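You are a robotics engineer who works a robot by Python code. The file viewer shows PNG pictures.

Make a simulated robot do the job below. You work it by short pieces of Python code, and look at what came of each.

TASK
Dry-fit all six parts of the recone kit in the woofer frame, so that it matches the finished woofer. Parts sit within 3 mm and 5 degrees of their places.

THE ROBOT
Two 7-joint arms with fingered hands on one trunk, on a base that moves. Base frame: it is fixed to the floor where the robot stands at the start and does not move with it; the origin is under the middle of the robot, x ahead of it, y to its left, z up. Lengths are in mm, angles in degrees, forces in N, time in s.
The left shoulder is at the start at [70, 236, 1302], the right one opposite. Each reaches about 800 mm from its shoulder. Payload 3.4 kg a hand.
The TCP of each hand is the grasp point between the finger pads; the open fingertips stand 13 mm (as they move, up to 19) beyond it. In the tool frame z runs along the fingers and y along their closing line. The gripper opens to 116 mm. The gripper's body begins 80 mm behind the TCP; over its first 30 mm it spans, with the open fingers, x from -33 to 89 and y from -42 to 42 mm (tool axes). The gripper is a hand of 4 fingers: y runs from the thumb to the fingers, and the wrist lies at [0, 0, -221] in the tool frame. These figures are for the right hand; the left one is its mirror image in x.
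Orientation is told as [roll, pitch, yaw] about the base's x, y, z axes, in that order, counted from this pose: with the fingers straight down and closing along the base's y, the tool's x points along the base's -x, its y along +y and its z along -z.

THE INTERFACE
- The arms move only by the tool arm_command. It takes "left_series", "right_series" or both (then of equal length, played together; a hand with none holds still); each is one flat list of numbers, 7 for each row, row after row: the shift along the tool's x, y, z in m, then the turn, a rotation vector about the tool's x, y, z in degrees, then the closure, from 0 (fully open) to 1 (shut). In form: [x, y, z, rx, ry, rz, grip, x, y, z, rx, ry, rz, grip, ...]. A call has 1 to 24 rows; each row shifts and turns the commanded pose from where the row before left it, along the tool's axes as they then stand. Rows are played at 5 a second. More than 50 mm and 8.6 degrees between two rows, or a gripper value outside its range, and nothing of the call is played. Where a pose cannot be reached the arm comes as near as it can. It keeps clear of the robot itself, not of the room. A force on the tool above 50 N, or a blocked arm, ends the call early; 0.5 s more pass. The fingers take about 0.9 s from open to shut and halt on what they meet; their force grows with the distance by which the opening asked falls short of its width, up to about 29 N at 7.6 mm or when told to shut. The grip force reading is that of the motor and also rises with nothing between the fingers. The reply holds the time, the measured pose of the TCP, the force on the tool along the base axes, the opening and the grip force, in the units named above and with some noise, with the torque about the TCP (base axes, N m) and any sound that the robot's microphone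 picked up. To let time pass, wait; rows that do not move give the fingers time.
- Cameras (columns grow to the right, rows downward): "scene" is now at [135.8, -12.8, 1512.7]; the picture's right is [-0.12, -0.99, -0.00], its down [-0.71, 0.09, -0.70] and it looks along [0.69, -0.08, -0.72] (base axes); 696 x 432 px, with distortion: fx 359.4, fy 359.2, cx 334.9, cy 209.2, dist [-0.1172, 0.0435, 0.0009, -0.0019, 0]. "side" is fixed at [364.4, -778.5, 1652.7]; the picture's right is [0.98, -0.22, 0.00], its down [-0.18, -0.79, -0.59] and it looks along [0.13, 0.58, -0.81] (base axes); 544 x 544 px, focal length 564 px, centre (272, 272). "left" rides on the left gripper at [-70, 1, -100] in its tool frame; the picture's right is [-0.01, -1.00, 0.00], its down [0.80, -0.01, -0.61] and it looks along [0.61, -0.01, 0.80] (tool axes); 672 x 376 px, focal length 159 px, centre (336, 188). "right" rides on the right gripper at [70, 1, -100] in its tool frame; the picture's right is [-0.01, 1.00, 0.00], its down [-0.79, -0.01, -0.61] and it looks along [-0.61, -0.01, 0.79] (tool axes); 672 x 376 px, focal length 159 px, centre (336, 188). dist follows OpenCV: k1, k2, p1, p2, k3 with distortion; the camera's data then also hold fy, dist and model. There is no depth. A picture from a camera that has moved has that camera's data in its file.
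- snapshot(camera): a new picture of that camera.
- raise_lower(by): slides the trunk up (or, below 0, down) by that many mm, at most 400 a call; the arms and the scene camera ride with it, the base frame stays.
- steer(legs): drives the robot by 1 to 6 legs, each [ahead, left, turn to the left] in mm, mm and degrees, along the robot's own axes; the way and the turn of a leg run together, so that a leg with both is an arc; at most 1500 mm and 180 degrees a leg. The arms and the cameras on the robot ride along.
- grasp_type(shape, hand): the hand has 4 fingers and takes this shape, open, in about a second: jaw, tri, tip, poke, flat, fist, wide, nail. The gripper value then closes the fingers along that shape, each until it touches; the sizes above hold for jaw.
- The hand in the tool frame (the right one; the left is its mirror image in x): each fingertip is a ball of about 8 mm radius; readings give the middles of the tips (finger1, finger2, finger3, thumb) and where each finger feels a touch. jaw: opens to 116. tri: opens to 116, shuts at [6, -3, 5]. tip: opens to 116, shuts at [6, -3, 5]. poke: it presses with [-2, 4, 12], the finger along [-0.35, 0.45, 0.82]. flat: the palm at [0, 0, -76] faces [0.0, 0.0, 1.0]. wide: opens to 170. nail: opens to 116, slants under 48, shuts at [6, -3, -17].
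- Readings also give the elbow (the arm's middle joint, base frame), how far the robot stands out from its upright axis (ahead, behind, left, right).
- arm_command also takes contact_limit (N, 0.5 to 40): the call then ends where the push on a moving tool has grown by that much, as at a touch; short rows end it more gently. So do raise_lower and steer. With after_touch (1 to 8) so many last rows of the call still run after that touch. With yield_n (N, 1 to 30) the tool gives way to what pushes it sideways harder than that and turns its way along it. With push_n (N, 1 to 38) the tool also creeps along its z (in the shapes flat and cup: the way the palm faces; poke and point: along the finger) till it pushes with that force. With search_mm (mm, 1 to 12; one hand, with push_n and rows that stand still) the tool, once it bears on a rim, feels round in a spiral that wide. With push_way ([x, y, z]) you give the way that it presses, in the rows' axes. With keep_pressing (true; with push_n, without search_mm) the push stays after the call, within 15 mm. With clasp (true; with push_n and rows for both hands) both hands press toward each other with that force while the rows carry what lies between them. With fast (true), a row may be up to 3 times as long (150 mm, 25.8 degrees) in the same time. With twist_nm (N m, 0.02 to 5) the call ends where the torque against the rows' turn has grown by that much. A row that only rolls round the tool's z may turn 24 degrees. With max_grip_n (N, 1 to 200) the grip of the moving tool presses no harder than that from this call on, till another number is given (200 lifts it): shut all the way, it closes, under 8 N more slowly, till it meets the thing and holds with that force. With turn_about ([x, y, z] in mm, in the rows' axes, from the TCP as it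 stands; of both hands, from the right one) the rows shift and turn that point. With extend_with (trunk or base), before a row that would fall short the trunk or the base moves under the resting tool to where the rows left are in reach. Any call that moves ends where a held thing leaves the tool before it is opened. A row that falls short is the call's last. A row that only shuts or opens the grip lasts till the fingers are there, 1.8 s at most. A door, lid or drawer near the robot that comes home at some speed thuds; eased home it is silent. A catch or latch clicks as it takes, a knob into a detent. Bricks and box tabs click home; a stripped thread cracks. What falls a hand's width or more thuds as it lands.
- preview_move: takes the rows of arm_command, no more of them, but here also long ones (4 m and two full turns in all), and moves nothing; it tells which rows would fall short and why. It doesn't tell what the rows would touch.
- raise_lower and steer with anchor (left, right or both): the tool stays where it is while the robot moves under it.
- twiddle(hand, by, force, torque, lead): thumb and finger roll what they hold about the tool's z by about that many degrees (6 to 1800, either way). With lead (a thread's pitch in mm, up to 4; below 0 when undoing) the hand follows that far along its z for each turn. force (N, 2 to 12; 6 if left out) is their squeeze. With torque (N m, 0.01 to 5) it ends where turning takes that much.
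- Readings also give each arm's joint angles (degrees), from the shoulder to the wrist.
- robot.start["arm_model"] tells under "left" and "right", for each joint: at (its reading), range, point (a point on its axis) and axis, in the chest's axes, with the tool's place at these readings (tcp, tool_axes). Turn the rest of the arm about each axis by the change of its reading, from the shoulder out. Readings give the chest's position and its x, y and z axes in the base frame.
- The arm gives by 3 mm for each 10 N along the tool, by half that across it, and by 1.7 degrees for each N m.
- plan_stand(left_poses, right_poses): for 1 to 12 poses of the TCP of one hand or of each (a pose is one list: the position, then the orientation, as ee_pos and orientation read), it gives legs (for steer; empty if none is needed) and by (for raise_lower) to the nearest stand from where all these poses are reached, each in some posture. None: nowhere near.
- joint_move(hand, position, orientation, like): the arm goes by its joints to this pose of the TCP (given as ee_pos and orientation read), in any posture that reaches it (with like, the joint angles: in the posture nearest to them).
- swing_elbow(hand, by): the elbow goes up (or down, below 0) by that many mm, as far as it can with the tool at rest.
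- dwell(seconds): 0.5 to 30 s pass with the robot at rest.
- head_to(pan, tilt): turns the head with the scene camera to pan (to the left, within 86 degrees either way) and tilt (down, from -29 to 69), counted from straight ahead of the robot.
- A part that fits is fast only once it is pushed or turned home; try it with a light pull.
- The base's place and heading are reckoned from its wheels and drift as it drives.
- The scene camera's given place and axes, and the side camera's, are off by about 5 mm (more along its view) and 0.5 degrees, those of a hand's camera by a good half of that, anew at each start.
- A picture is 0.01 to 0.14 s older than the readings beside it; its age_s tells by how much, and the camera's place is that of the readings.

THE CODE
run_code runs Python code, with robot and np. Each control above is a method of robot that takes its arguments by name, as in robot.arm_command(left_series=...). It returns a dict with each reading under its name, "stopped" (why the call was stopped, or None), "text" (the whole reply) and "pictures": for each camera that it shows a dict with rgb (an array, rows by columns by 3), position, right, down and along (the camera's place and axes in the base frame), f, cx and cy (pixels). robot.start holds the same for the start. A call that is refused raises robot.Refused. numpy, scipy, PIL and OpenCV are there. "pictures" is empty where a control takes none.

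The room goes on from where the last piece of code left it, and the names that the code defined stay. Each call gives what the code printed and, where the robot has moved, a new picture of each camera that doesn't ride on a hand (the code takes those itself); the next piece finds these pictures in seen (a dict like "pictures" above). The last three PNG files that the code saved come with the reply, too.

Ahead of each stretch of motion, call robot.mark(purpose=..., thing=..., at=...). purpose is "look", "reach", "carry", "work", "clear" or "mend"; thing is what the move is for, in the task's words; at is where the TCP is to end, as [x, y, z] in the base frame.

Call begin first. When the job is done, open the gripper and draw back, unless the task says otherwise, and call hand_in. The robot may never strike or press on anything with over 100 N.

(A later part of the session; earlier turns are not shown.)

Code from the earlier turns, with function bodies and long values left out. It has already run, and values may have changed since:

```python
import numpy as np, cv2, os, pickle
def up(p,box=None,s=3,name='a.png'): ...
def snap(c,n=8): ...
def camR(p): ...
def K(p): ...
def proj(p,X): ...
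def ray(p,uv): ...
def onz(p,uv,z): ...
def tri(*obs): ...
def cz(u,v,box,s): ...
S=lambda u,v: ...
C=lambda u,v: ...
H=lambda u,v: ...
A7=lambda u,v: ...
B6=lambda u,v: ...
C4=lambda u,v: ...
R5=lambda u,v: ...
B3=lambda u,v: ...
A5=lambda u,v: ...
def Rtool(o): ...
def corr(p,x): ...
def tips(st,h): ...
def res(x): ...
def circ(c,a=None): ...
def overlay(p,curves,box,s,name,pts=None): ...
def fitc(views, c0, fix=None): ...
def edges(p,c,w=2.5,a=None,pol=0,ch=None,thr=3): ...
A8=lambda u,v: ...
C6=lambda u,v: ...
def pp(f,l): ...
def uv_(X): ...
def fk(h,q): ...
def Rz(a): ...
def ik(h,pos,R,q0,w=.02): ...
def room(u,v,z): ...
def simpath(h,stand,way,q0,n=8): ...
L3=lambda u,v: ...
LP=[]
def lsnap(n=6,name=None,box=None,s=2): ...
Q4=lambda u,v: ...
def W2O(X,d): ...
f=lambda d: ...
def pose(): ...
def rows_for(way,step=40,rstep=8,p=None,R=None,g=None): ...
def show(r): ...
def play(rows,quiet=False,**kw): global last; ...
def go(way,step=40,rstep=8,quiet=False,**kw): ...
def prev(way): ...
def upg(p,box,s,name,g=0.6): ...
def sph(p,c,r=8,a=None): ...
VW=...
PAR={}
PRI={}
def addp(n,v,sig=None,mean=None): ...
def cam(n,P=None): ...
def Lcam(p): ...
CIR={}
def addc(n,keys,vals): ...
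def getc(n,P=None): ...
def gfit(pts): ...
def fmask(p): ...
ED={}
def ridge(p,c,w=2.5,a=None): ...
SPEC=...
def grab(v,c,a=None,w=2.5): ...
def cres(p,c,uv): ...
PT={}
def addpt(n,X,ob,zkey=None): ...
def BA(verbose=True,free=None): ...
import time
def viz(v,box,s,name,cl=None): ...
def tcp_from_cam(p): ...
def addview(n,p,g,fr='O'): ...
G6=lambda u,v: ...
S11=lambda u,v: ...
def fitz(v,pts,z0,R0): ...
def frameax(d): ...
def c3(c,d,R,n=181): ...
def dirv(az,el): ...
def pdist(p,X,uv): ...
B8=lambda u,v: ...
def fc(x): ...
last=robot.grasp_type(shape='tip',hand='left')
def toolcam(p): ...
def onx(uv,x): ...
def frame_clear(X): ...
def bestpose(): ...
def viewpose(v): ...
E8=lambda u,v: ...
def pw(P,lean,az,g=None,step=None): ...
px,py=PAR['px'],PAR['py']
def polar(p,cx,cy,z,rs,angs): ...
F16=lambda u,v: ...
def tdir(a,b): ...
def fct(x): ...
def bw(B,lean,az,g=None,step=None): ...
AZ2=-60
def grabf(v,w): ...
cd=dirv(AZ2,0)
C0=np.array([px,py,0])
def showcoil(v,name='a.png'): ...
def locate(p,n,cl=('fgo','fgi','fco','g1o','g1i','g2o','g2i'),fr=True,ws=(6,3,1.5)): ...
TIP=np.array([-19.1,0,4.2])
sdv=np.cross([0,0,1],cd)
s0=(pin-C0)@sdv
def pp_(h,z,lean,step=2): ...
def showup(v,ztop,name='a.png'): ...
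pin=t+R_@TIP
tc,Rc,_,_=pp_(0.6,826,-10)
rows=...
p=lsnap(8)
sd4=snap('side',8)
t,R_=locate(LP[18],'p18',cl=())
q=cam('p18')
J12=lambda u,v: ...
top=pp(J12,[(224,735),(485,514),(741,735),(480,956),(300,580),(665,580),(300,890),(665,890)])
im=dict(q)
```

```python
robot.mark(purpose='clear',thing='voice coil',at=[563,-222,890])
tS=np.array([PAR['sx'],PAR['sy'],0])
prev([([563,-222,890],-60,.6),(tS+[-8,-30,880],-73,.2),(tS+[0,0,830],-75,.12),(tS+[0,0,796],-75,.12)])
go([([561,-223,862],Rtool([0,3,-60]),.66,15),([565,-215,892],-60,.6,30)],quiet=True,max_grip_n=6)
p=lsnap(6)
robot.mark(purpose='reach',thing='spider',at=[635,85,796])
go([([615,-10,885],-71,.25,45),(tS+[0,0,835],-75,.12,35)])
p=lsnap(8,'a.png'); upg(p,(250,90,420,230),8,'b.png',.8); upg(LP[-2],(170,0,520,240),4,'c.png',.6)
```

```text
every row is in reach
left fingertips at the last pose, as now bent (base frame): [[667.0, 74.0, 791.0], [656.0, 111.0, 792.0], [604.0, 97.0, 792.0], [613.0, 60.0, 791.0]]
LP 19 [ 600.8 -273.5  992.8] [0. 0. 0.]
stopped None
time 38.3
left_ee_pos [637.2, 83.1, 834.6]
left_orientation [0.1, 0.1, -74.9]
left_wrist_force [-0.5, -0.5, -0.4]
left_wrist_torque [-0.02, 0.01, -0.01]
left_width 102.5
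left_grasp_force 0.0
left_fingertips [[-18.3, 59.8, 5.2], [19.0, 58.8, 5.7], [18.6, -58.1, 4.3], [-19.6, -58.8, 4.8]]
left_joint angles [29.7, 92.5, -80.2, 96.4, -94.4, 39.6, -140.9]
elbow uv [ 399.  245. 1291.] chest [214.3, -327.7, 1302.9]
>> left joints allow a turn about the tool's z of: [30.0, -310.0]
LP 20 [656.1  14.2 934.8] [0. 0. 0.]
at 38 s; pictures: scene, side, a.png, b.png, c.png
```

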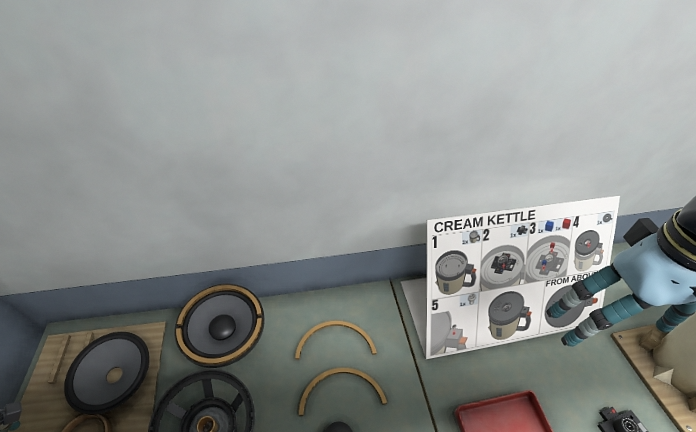

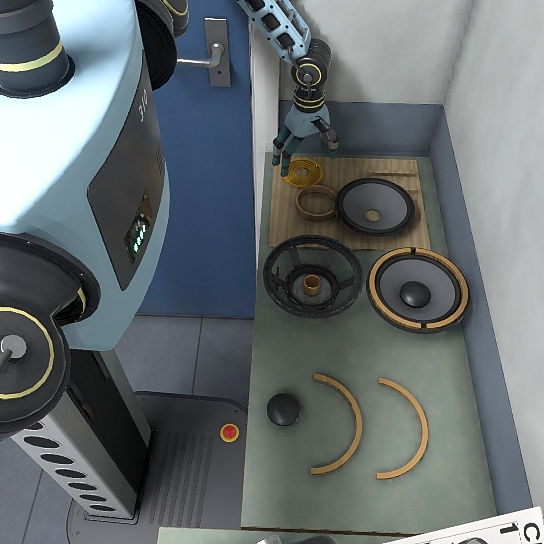

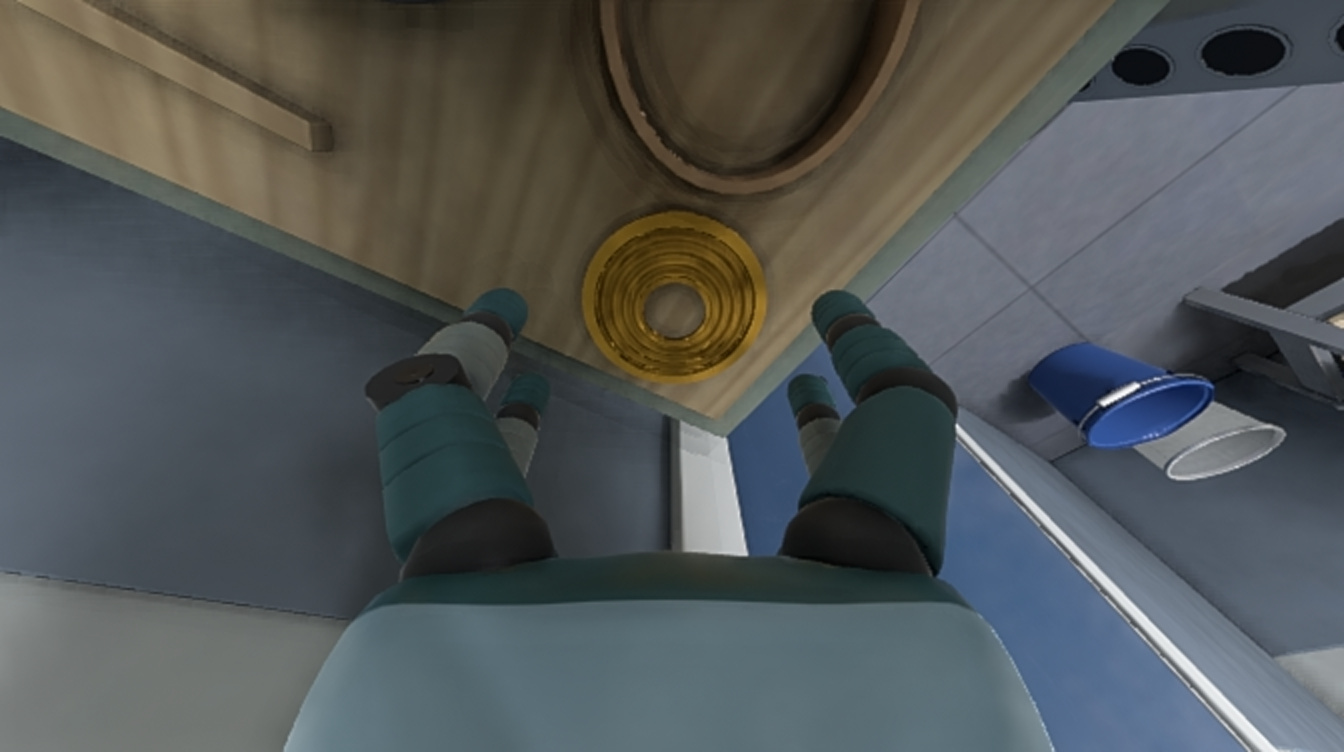

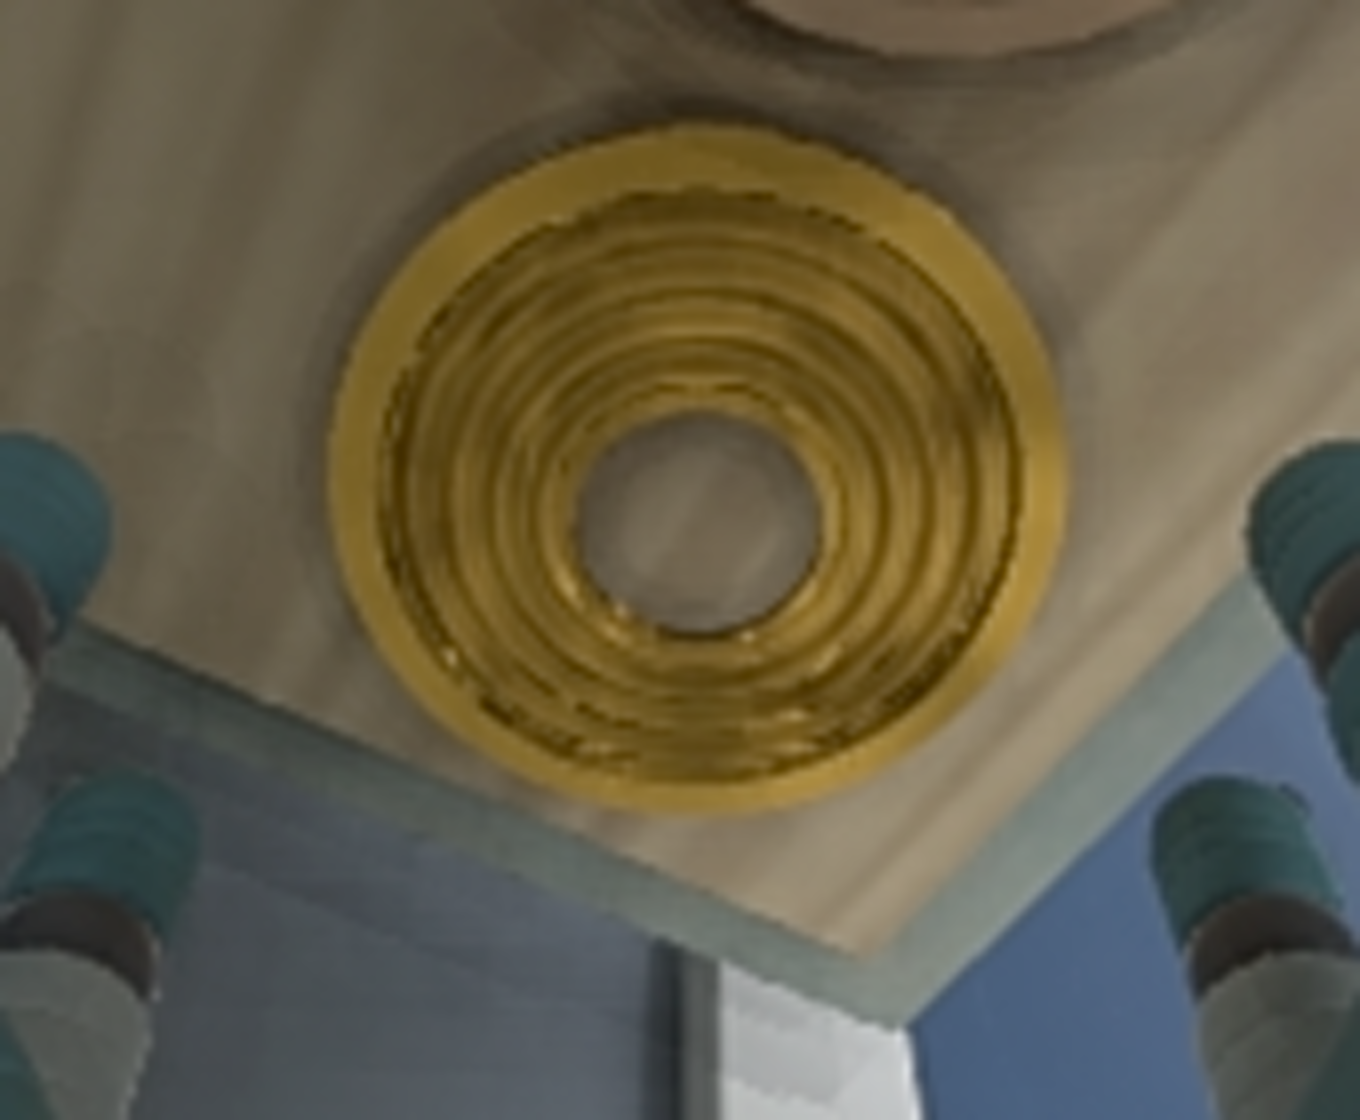

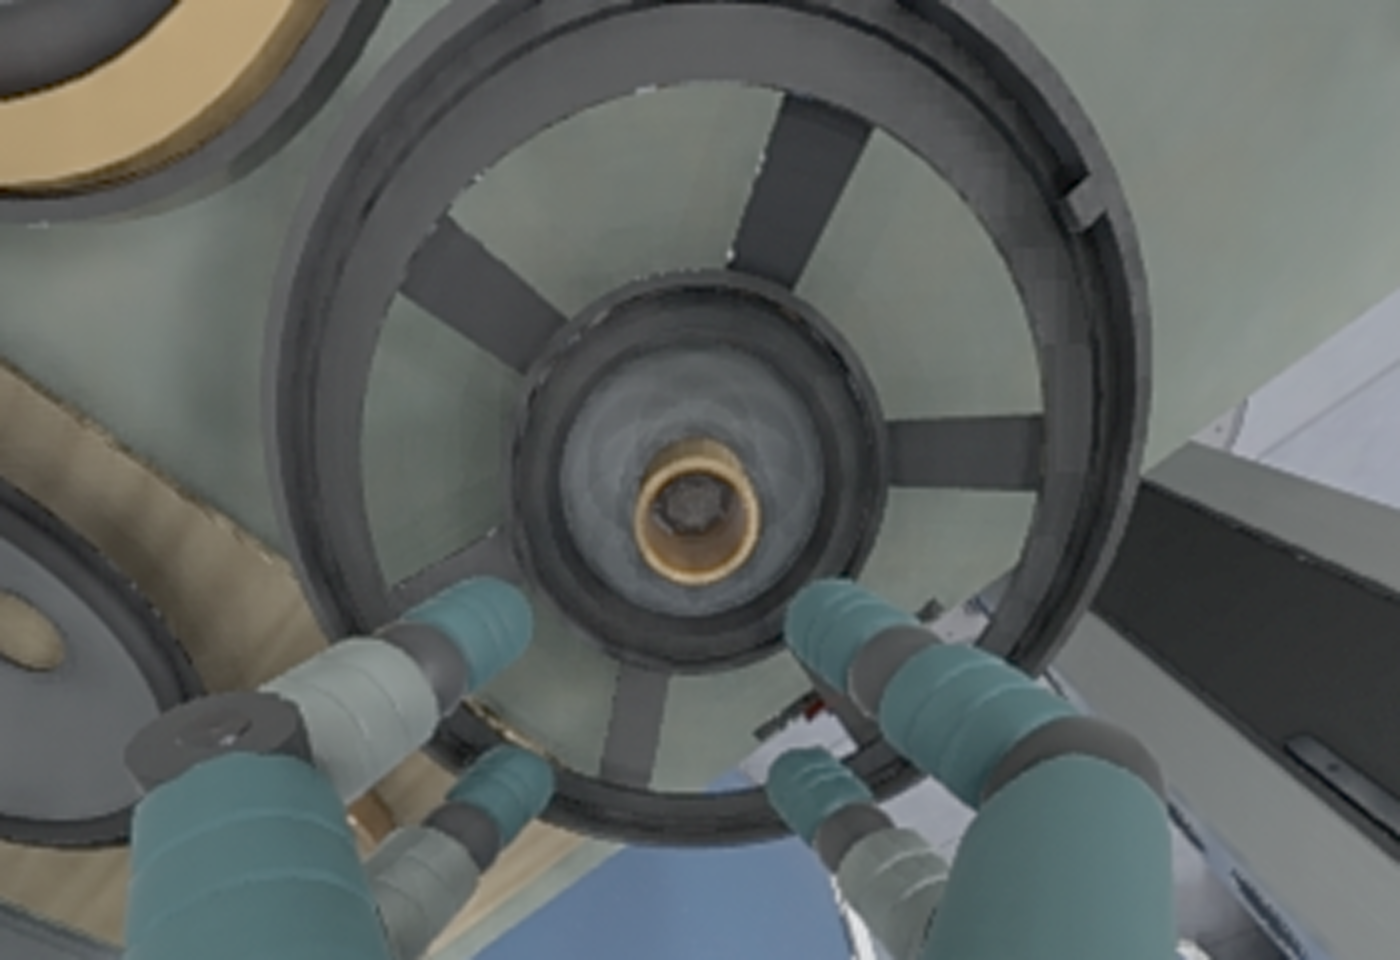

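```python
sd5=snap('side',10); sc5=snap('scene',8)
# the frame's new place
def addframe(sfx,x,y):
    for n in ['rin','seat','rim']:
        k=CIR[n]; addc(n+sfx,['px'+sfx,'py'+sfx,k[2],k[3]],[x,y,0,0]); SPEC[n+sfx]=SPEC[n]
addframe('2',px-2.4,py+2.4)
addc('ct2o',['px2','py2','ctz','cto'],[0,0,831,15.1]); SPEC['ct2o']=(-1,[1,0,-.5],8)
addc('ct2i',['px2','py2','ctz','cir'],[0,0,831,13]); SPEC['ct2i']=(1,None,6)
for v in ['p15','p16','p17','p18','p14']:
    for k in [k for k in ED if k[0]==v]: ED.pop(k)
    VW.pop(v)
    for i in range(6): PAR.pop(f'v{v}{i}'); PRI.pop(f'v{v}{i}')
for k in list(PRI):
    if k[:2]=='vp': PRI[k]=(0,.8 if int(k[-1])<3 else .15)
def loc2(p,n,cl,ws=(5,2.5,1.5)): return locate(p,n,cl=cl,fr=False,ws=ws)
loc2(LP[19],'p19',['rin2','fgo','fgi','fco','kci','kco','kh']); 
for c in ['seat2','ct2o','ct2i']: grab('p19',c,w=1.5)
loc2(LP[20],'p20',['spo','sph'])
addview('sd5',sd5,'sd','W')
for c in ['rin2','ct2o','ct2i']: grab('sd5',c,w=1.5)
K8=lambda u,v:cz(u,v,(250,90),8)
PT['bnl'][1]['p20']=K8(866,957); PT['tnl'][1]['p20']=K8(902,1031)
addc('spr',['sx','sy','srz','srr'],[0,0,786,39.8]); 
for v in ['p20','p2','p3']:
    e=ridge(cam(v),getc('spr'),1.3,np.arange(0,360,8.)); m=fmask(VW[v][0]); ED[v,'spr']=e[~m[e[:,1].round().astype(int),e[:,0].round().astype(int)]]
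t0=time.time(); BA(True); print(time.time()-t0)
viz('p20',(250,90,420,230),7,'a.png')
```

```text
p19 [0.48, -0.27, 0.97, -0.09, -0.01, 0.06] {'rin2': (26, 0.13), 'kci': (38, 0.31), 'kco': (32, 0.3), 'kh': (24, 0.41), 'fgo': (9, 0.12), 'fgi': (7, 0.2)}
p20 [0.15, 0.5, 1.32, 0.02, -0.04, -0.02] {'spo': (45, 0.11), 'sph': (24, 0.39)}
sd [np.float64(-1.65), np.float64(3.79), np.float64(-1.17), np.float64(0.16), np.float64(-0.44), np.float64(0.32)] [np.float64(2.45), np.float64(2.19), np.float64(2.88), np.float64(0.07), np.float64(0.1), np.float64(0.13)]
sc [np.float64(-6.0), np.float64(-1.3), np.float64(8.09), np.float64(-0.05), np.float64(0.42), np.float64(0.61)] [np.float64(1.92), np.float64(1.83), np.float64(2.13), np.float64(0.12), np.float64(0.13), np.float64(0.12)]
L [np.float64(-0.11), np.float64(-0.29), np.float64(1.04), np.float64(0.09), np.float64(-0.14), np.float64(-0.03)] [np.float64(1.14), np.float64(1.2), np.float64(1.35), np.float64(0.08), np.float64(0.09), np.float64(0.1)]
{'d0': (3.0, 1.5), 'd1': (0.2, 1.7), 'd2': (-0.2, 0.5), 'd3': (-0.1, 0.1), 'fx': (736.2, 1.0), 'fy': (-300.7, 0.9), 'fgz': (861.6, 1.5), 'gro': (83.2, 0.2), 'gri': (74.7, 0.2), 'fcz': (853.8, 1.6), 'cri': (63.6, 0.1), 'kx': (745.1, 1.1), 'ky': (-68.6, 1.0), 'kcz': (815.9, 1.6), 'koz': (815.8, 1.6), 'kro': (80.1, 0.2), 'khz': (786.7, 1.6), 'khr': (14.7, 0.1), 'sx': (635.1, 1.4), 'sy': (83.3, 1.3), 'sz': (787.8, 1.6), 'sro': (45.6, 0.2), 'shz': (787.5, 1.6), 'shr': (15.4, 0.1), 'cx': (742.5, 1.2), 'cy': (47.0, 1.2), 'cz': (822.5, 1.6), 'cro': (15.1, 0.1), 'cir': (12.8, 0.1), 'px': (570.7, 1.2), 'py': (-236.2, 1.1), 'pz': (807.1, 1.6), 'gr': (13.0, 0.1), 'rz': (858.5, 10.0), 'rr': (87.5, 10.0), 'riz': (849.2, 1.5), 'rir': (72.9, 0.2), 'sez': (820.6, 1.6), 'ser': (49.9, 0.2), 'g1x': (504.9, 1.3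), 'g1y': (-464.5, 1.3), 'gz': (787.1, 1.6), 'g2x': (604.4, 1.2), 'g2y': (-493.6, 1.2), 'bz': (783.6, 1.9), 'tz': (777.4, 2.0), 'px2': (568.4, 1.2), 'py2': (-233.6, 1.1), 'ctz': (832.5, 1.6), 'cto': (15.3, 0.1), 'srz': (786.8, 1.6), 'srr': (39.2, 0.2)}
{'p20:spo': (45, 0.08), 'p20:sph': (24, 0.2), 'p19:rin2': (26, 0.13), 'p19:kci': (38, 0.23), 'p19:kco': (32, 0.25), 'p19:kh': (24, 0.32), 'p19:fgo': (9, 0.08), 'p19:fgi': (7, 0.18), 'p13:fgo': (11, 0.07), 'p13:fgi': (10, 0.08), 'p13:fco': (6, 0.4), 'p13:g1o': (3, 0.11), 'p13:g1i': (3, 0.08), 'p13:rin': (32, 0.1), 'p13:seat': (33, 0.18), 'sd:fgo': (43, 0.08), 'sd:fgi': (43, 0.11), 'sd:fco': (45, 0.13), 'sd:kci': (45, 0.11), 'sd:kco': (42, 0.13), 'sd:kh': (24, 0.09), 'sd:spo': (45, 0.13), 'sd:sph': (24, 0.15), 'sd:coi': (24, 0.26), 'sd:gap': (24, 0.2), 'sd:g1o': (27, 0.05), 'sd:g1i': (27, 0.08), 'sd:g2o': (27, 0.11), 'sd:g2i': (27, 0.08), 'sc0:fgo': (45, 0.12), 'sc0:fgi': (45, 0.12), 'sc0:fco': (45, 0.19), 'sc0:spo': (45, 0.11), 'sc0:sph': (24, 0.11), 'sc0:coi': (24, 0.3), 'sc0:gap': (24, 0.15), 'sc0:g1o': (27, 0.06), 'sc0:g1i': (27, 0.09), 'sc0:g2o': (27, 0.11), 'sc0:g2i': (27, 0.06), 'L0:gap': (24, 0.07), 'L0:spo': (18, 0.09), 'sc2:fgo': (43, 0.11), 'sc2:fgi': (45, 0.11), 'sc2:fco': (45, 0.08), 'sc2:kci': (45, 0.1), 'sc2:kco': (40, 0.1), 'sc2:kh': (24, 0.1), 'sc2:g1o': (27, 0.09), 'sc2:g1i': (27, 0.09), 'sc2:g2o': (27, 0.07), 'sc2:g2i': (27, 0.14), 'p0:fgo': (43, 0.21), 'p0:fgi': (43, 0.16), 'p0:fco': (45, 0.16), 'p0:kci': (45, 0.2), 'p0:kh': (24, 0.32), 'p0:g1o': (27, 0.1), 'p0:g1i': (27, 0.15), 'p0:g2o': (27, 0.05), 'p0:g2i': (27, 0.08), 'p1:fgo': (19, 0.06), 'p1:fgi': (18, 0.17), 'p1:fco': (19, 0.12), 'p1:kci': (33, 0.11), 'p1:kco': (31, 0.2), 'p1:gap': (23, 0.17), 'p2:kci': (19, 0.12), 'p2:kco': (8, 0.28), 'p2:kh': (8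, 0.27), 'p2:spo': (28, 0.14), 'p2:coo': (23, 0.11), 'p2:coi': (24, 0.1), 'p3:coo': (23, 0.13), 'p3:coi': (23, 0.15), 'p3:spo': (20, 0.08), 'p3:kci': (17, 0.15), 'p3:kco': (8, 0.31), 'p6:fgo': (9, 0.14), 'p6:fgi': (7, 0.08), 'p6:kci': (45, 0.3), 'p6:kco': (38, 0.23), 'p6:kh': (24, 0.34), 'p6:spo': (32, 0.25), 'p6:sph': (24, 0.26), 'p6:g1o': (4, 0.03), 'p6:g1i': (4, 0.08), 'p7:fgo': (9, 0.08), 'p7:fgi': (7, 0.09), 'p7:kci': (45, 0.27), 'p7:kco': (39, 0.28), 'p7:kh': (24, 0.26), 'p7:g1o': (4, 0.05), 'p7:g1i': (4, 0.03), 'p8:fgo': (14, 0.1), 'p8:fgi': (13, 0.16), 'p8:fco': (11, 0.27), 'p8:kci': (45, 0.32), 'p8:kco': (36, 0.29), 'p8:kh': (24, 0.4), 'p8:g1o': (5, 0.09), 'p8:g1i': (5, 0.11), 'p12:fgo': (6, 0.07), 'p12:kci': (45, 0.35), 'p12:kco': (27, 0.26), 'p12:kh': (24, 0.36), 'p12:spo': (20, 0.23), 'p7:rin': (43, 0.17), 'p7:seat': (50, 0.17), 'p12:rin': (31, 0.24), 'p12:seat': (30, 0.12), 'p12:gap': (22, 0.38), 'p19:seat2': (27, 0.15), 'p19:ct2o': (24, 0.13), 'p19:ct2i': (24, 0.09), 'sd5:rin2': (35, 0.24), 'sd5:ct2o': (24, 0.17), 'sd5:ct2i': (24, 0.19), 'p20:spr': (29, 0.13), 'p2:spr': (12, 0.07), 'p3:spr': (15, 0.18)}
29.818190574645996
at 38 s; pictures: a.png
```

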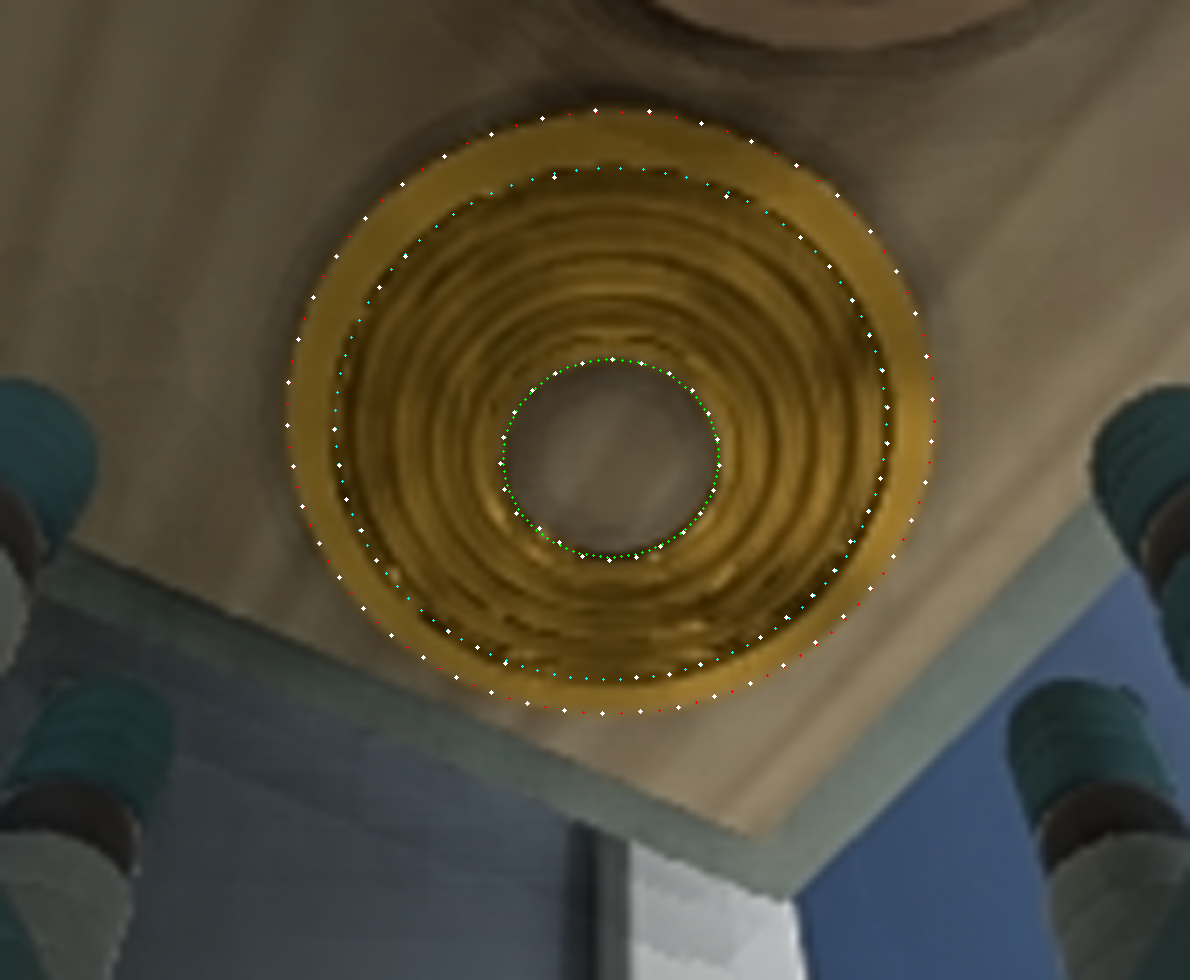

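```python
t,R_=viewpose('p20'); tS=np.array([PAR['sx'],PAR['sy'],0]); print(t)
play(rows_for([(tS+[0,0,804],-75,.17,16),(tS+[0,0,792],-75,.17,2)],p=t,R=R_),contact_limit=4)
p=lsnap(6); upg(p,(230,90,440,240),6,'a.png',.8)
t,R_=loc2(p,'p21',['spo','sph']); print(t,R_.T@(getc('spo')[:3]-t))
```

```text
[637.0740157   81.85651362 835.40417322]
stopped stopped in row 8 (left hand): the force on the tool changed by as much as was asked; the commanded pose now lies on the row's line, as far along as the tool got
time 41.2
left_ee_pos [633.8, 83.5, 798.2]
left_orientation [0.1, 0.1, -74.9]
left_wrist_force [1.0, -0.6, 1.3]
left_wrist_torque [0.0, 0.03, 0.02]
left_width 96.4
left_grasp_force 0.1
left_fingertips [[-19.2, 55.9, 4.0], [18.9, 56.1, 4.7], [18.5, -56.4, 4.8], [-19.3, -55.4, 5.1]]
left_joint angles [27.5, 86.7, -81.4, 89.8, -94.9, 36.2, -141.7]
elbow uv [ 413.  238. 1266.] chest [214.1, -327.9, 1302.9]
>> left_touch: [-, [18.8, 56.2, 12.3], [19.1, -56.5, 11.6], [-18.9, -56.4, 12.1]]
>> left joints allow a turn about the tool's z of: [30.0, -310.0]
>> stopped in row 8 (left hand): the force on the tool changed by as much as was asked; the commanded pose now lies on the row's line, as far along as the tool got
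LP 21 [653.2  16.2 897.1] [0. 0. 0.]
p21 [-0.2, 0.63, -0.49, 0.07, -0.04, -0.04] {'spo': (45, 0.1), 'sph': (24, 0.2)}
[634.82139824  84.35242774 798.35936937] [-1.08913705e+00 -3.94562815e-03  1.05482165e+01]
at 41 s; pictures: scene, side, a.png
```

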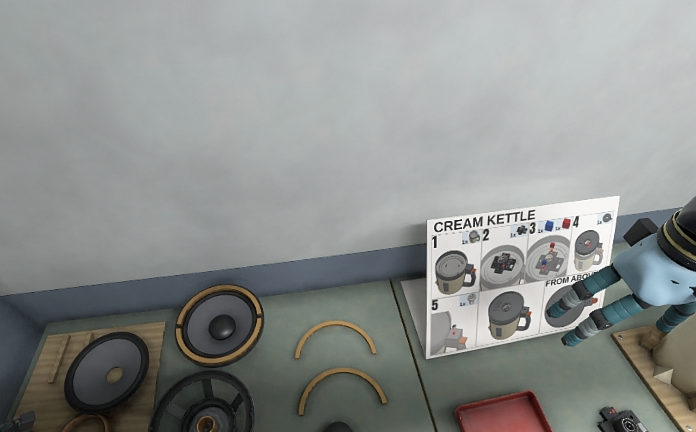

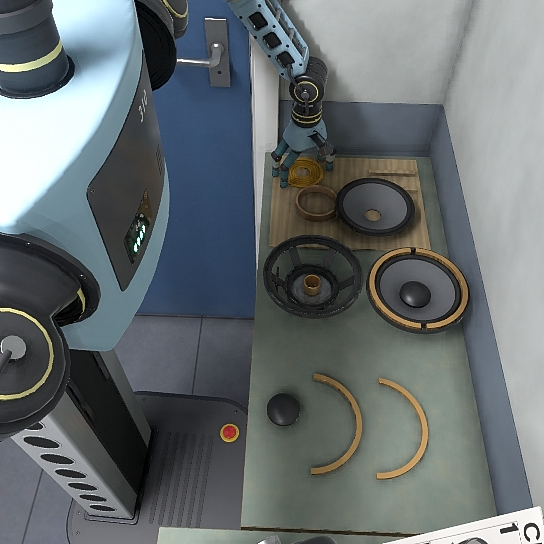

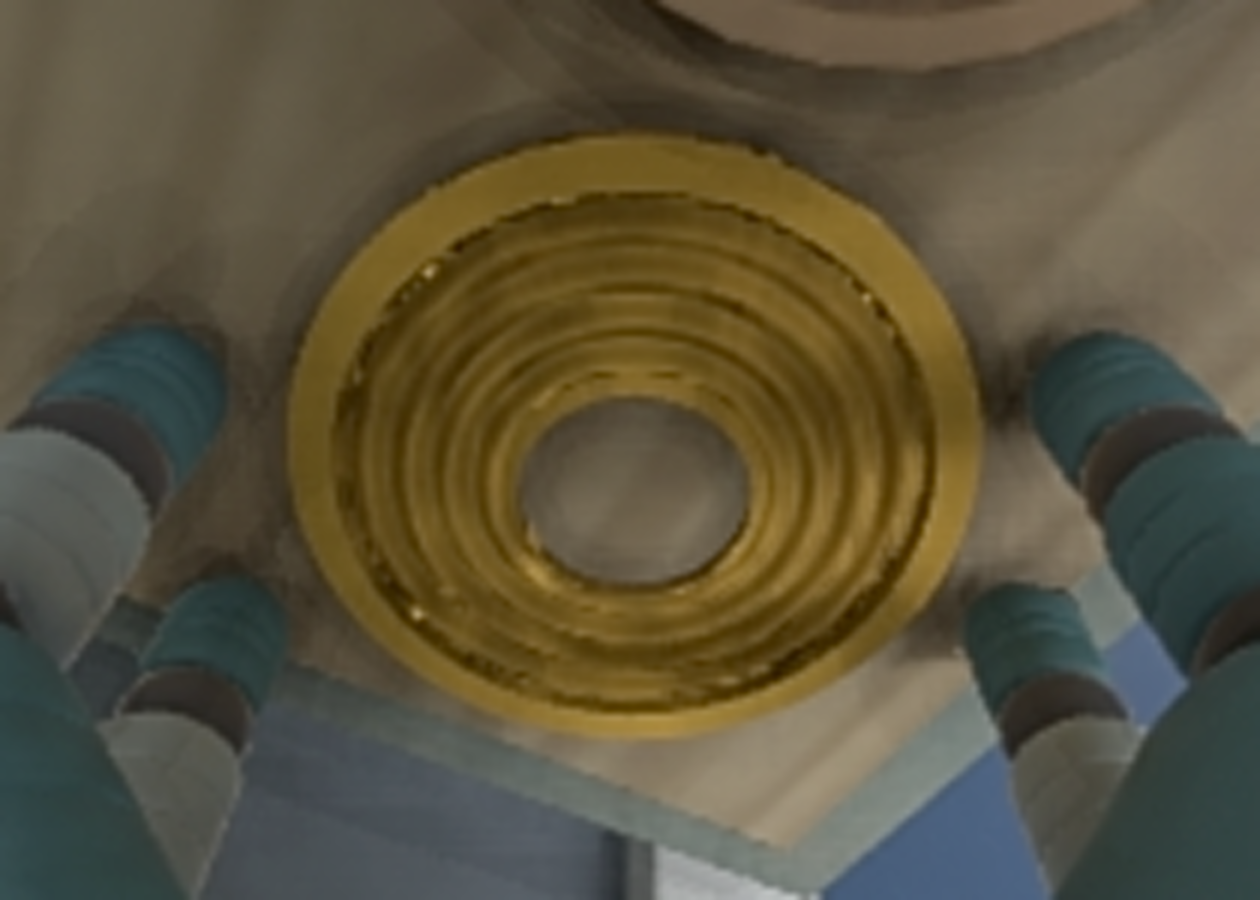

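```python
play([[-.0008,0,-.0003,0,0,0,.24],[0,0,0,0,0,0,.285],[0,0,.0015,0,0,0,.29],[0,0,.0015,0,0,0,.29],[0,0,.001,0,0,0,.29],[0,0,0,0,0,0,.29],[0,0,0,0,0,0,1],[0,0,0,0,0,0,1],[0,0,0,0,0,0,1]],max_grip_n=8)
p=lsnap(6); upg(p,(230,90,440,240),6,'a.png',.8)
```

```text
stopped None
time 43.5
left_ee_pos [633.2, 82.8, 799.3]
left_orientation [0.2, 0.0, -74.9]
left_wrist_force [0.5, 0.4, 12.4]
left_wrist_torque [-0.01, 0.03, 0.0]
left_width 61.2
left_grasp_force 8.5
left_fingertips [[-18.8, 39.2, 5.3], [18.4, 39.2, 4.1], [19.0, -38.7, 5.1], [-18.5, -39.3, 4.7]]
left_joint angles [27.5, 86.9, -81.3, 90.0, -95.1, 36.2, -141.5]
elbow uv [ 410.  239. 1266.] chest [213.7, -329.5, 1303.7]
>> left_mean force: [-0.13, 0.13, 11.8]
>> left_touch: [[-15.6, 41.2, 11.8], [15.9, 41.3, 11.3], [15.4, -40.1, 12.0], [-16.0, -41.7, 11.9]]
>> left joints allow a turn about the tool's z of: [30.0, -310.0]
LP 22 [651.9  15.4 899.2] [0. 0. 0.]
at 44 s; pictures: scene, side, a.png
```

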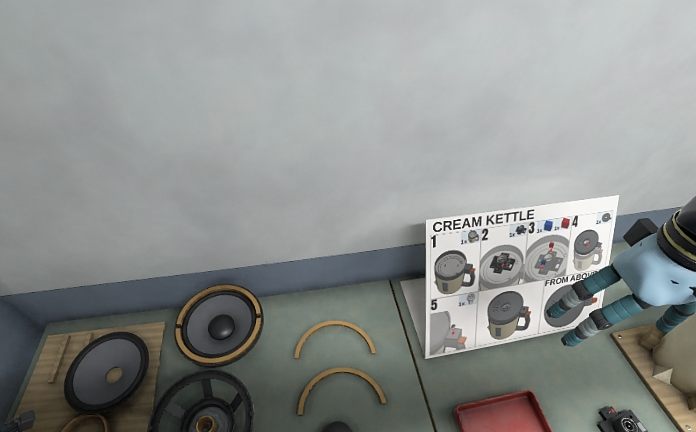

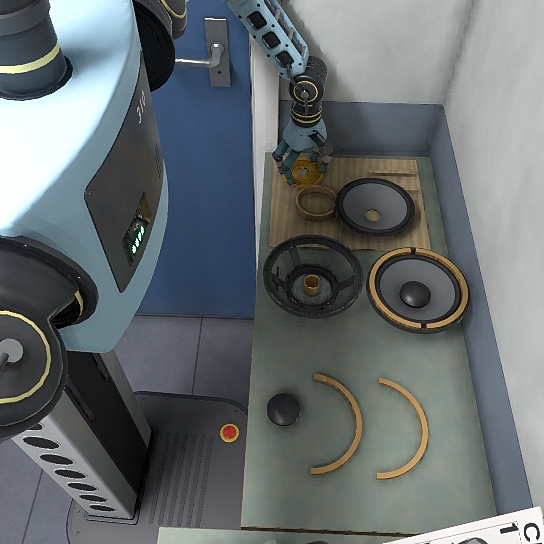

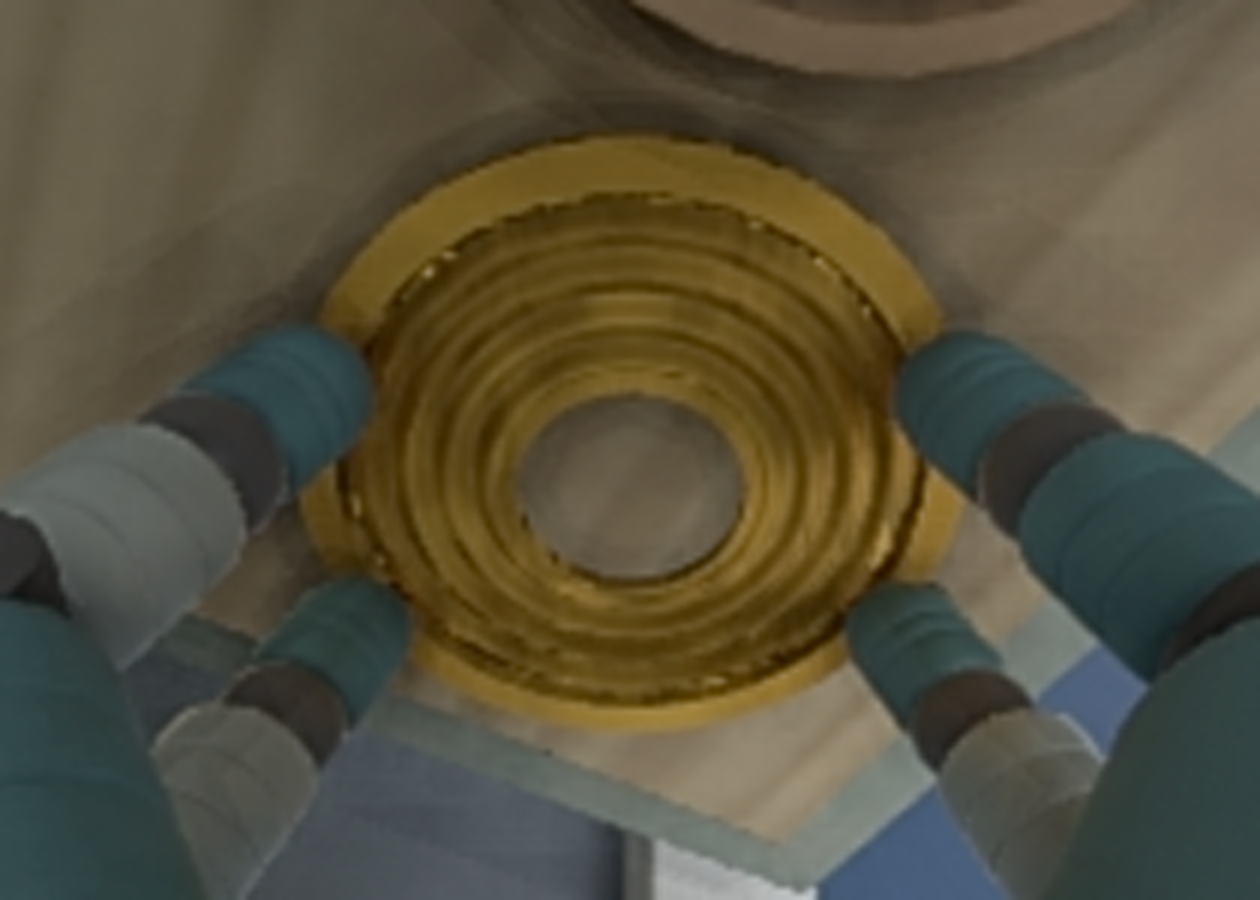

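```python
robot.mark(purpose='carry',thing='spider',at=[568,-234,838])
play([[0,0,-.003,0,0,0,1],[0,0,-.004,0,0,0,1],[0,0,-.006,0,0,0,1],[0,0,-.008,0,0,0,1]])
p=lsnap(6); upg(p,(230,90,440,240),6,'a.png',.8)
```

```text
stopped None
time 45.6
left_ee_pos [633.6, 83.3, 815.8]
left_orientation [0.1, 0.0, -74.9]
left_wrist_force [-0.7, 0.9, 0.4]
left_wrist_torque [-0.03, 0.01, -0.03]
left_width 60.8
left_grasp_force 8.0
left_fingertips [[-18.8, 39.1, 4.4], [18.9, 38.5, 3.7], [18.9, -38.8, 4.0], [-18.5, -39.3, 4.7]]
left_joint angles [28.0, 89.8, -80.4, 93.6, -95.3, 37.7, -140.6]
elbow uv [ 405.  240. 1283.] chest [214.7, -327.6, 1302.9]
>> left_touch: [[-13.6, 41.6, 13.1], [14.5, 42.2, 13.3], [14.0, -42.2, 13.1], [-15.2, -41.3, 12.3]]
>> left joints allow a turn about the tool's z of: [30.0, -310.0]
LP 23 [652.8  14.5 915.8] [0. 0. 0.]
at 46 s; pictures: scene, side, a.png
```

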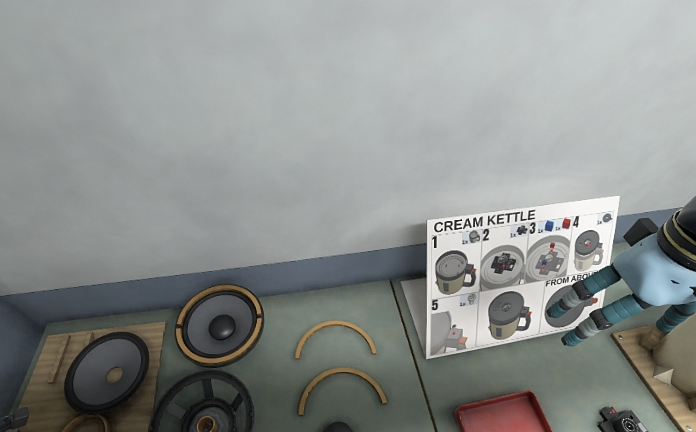

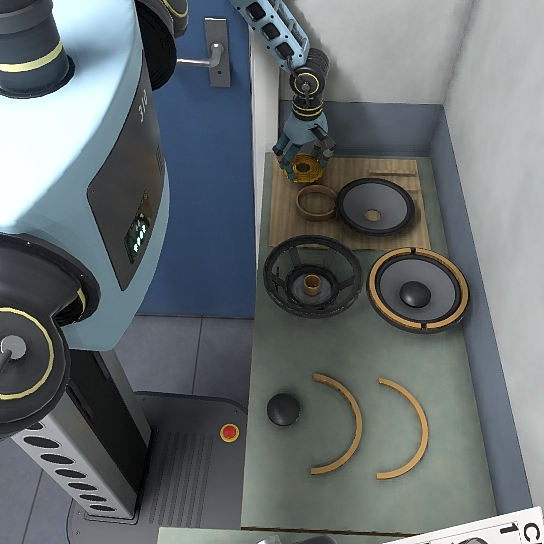

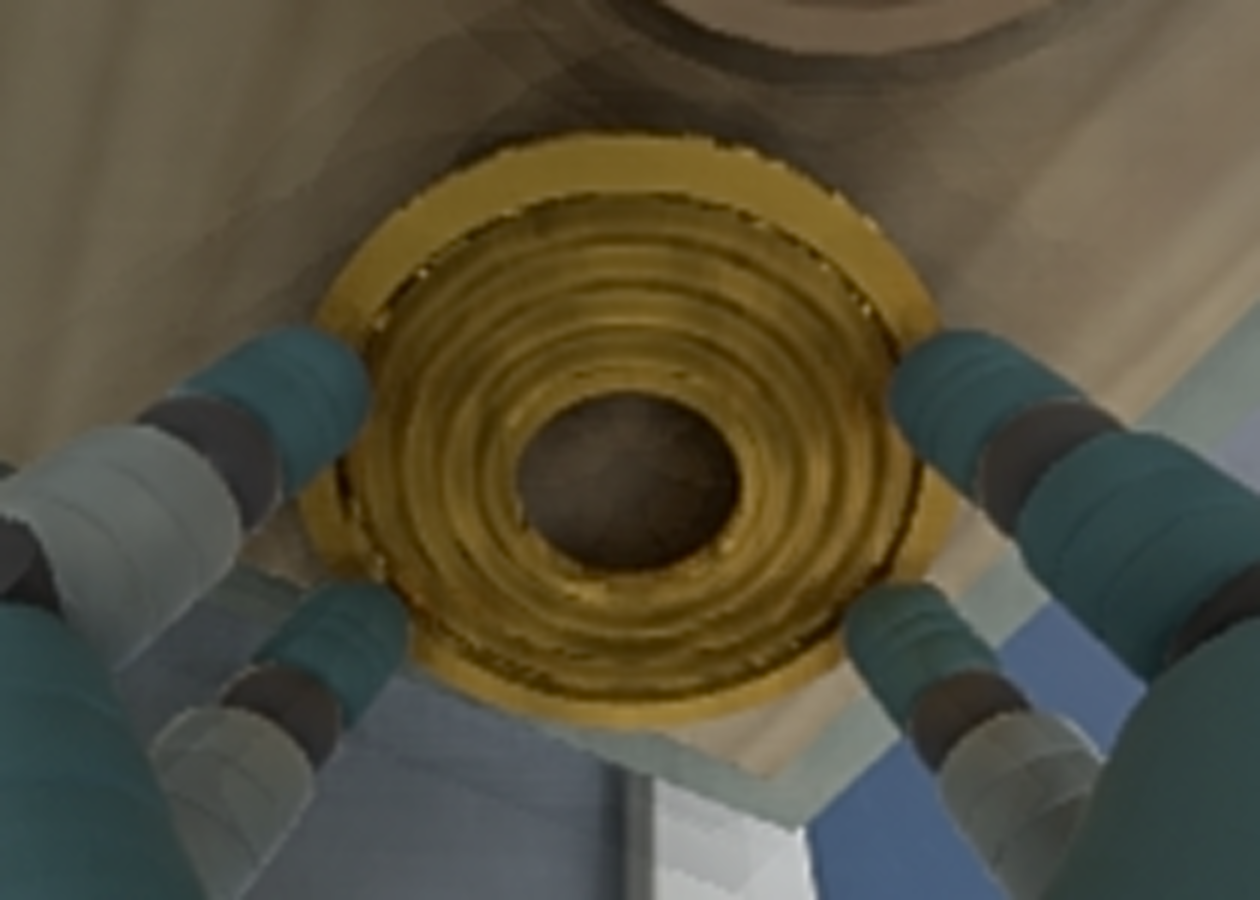

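```python
px,py=PAR['px2'],PAR['py2']; C0=np.array([px,py,0])
t,R_=bestpose()
play(rows_for([([631,72,845],-74,1,16),([622,25,878],-70,1,26),([580,-185,892],-49,1,32),(C0+[0,-3,885],-45,1,22),(C0+[0,0,868],-45,1,14),(C0+[0,0,853],-45,1,10)],p=t,R=R_))
p=lsnap(8); upg(p,(170,0,520,240),4,'a.png',.6)
```

```text
stopped stopped in row 14 (left hand): the held thing left the tool; the commanded pose is now the measured one
time 48.7
left_ee_pos [583.1, -164.4, 889.5]
left_orientation [-0.2, 0.0, -51.0]
left_wrist_force [-0.2, 0.1, -0.1]
left_wrist_torque [-0.02, -0.02, 0.02]
left_width 30.6
left_grasp_force 0.1
left_fingertips [[-18.9, 20.8, 4.3], [19.4, 21.2, 4.0], [19.3, -22.1, 3.4], [-19.2, -23.4, 4.5]]
left_joint angles [34.5, 75.2, -73.2, 129.1, -124.7, 70.5, -65.4]
elbow uv [ 450.  223. 1227.] chest [214.3, -327.7, 1302.6]
>> left joints allow a turn about the tool's z of: [110.0, -240.0]
>> stopped in row 14 (left hand): the held thing left the tool; the commanded pose is now the measured one
LP 24 [ 628.8 -217.7  989.6] [0.67 0.3  0.32]
at 49 s; pictures: scene, side, a.png
```

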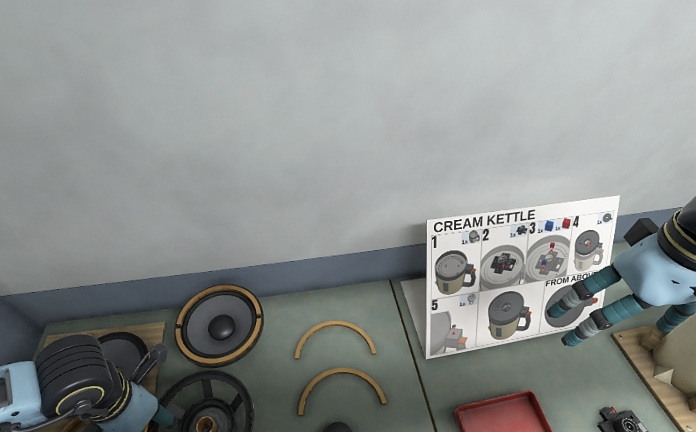

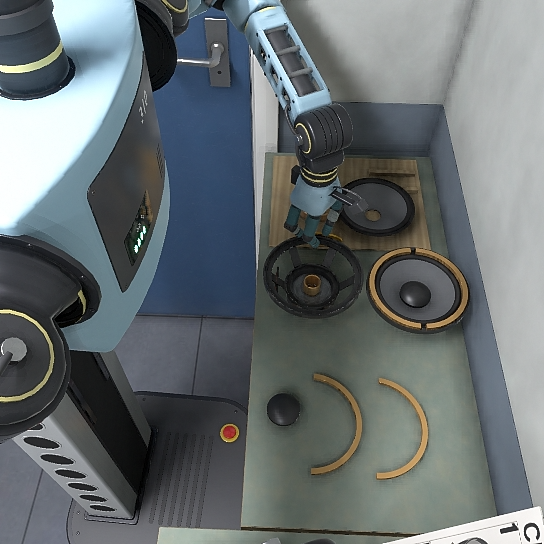

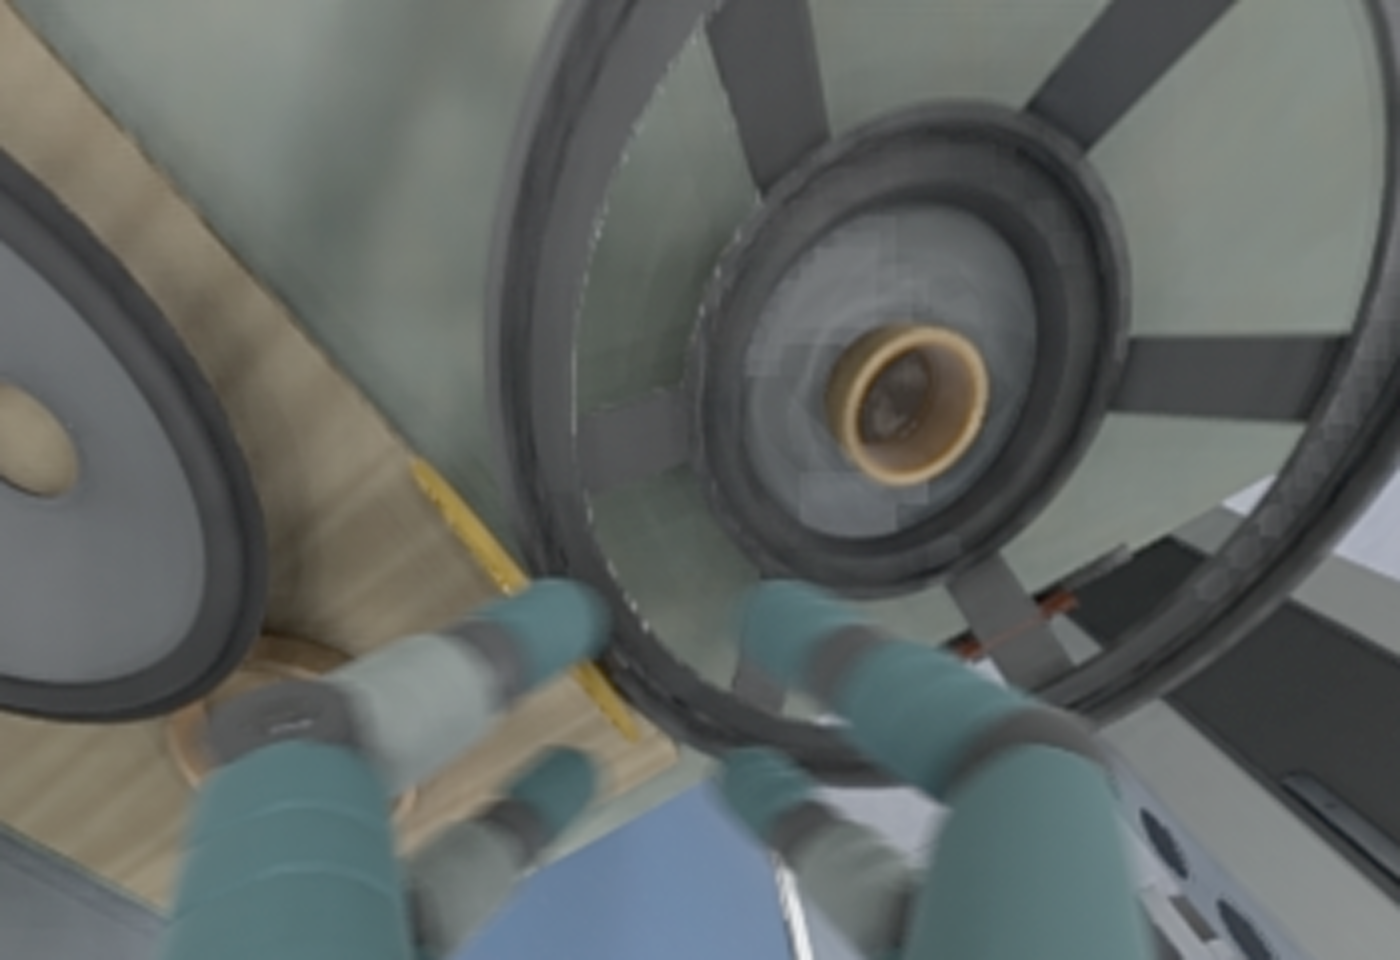

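```python
p=lsnap(8); upg(p,(170,0,520,240),4,'a.png',.6)
sd6=snap('side',8); upg(sd6,(260,170,400,300),9,'b.png',.7)
sc6=snap('scene',6); upg(sc6,(40,320,260,432),6,'c.png',.7)
```

```text
LP 25 [ 629.2 -217.8  989.9] [0. 0. 0.]
at 50 s; pictures: a.png, b.png, c.png
```

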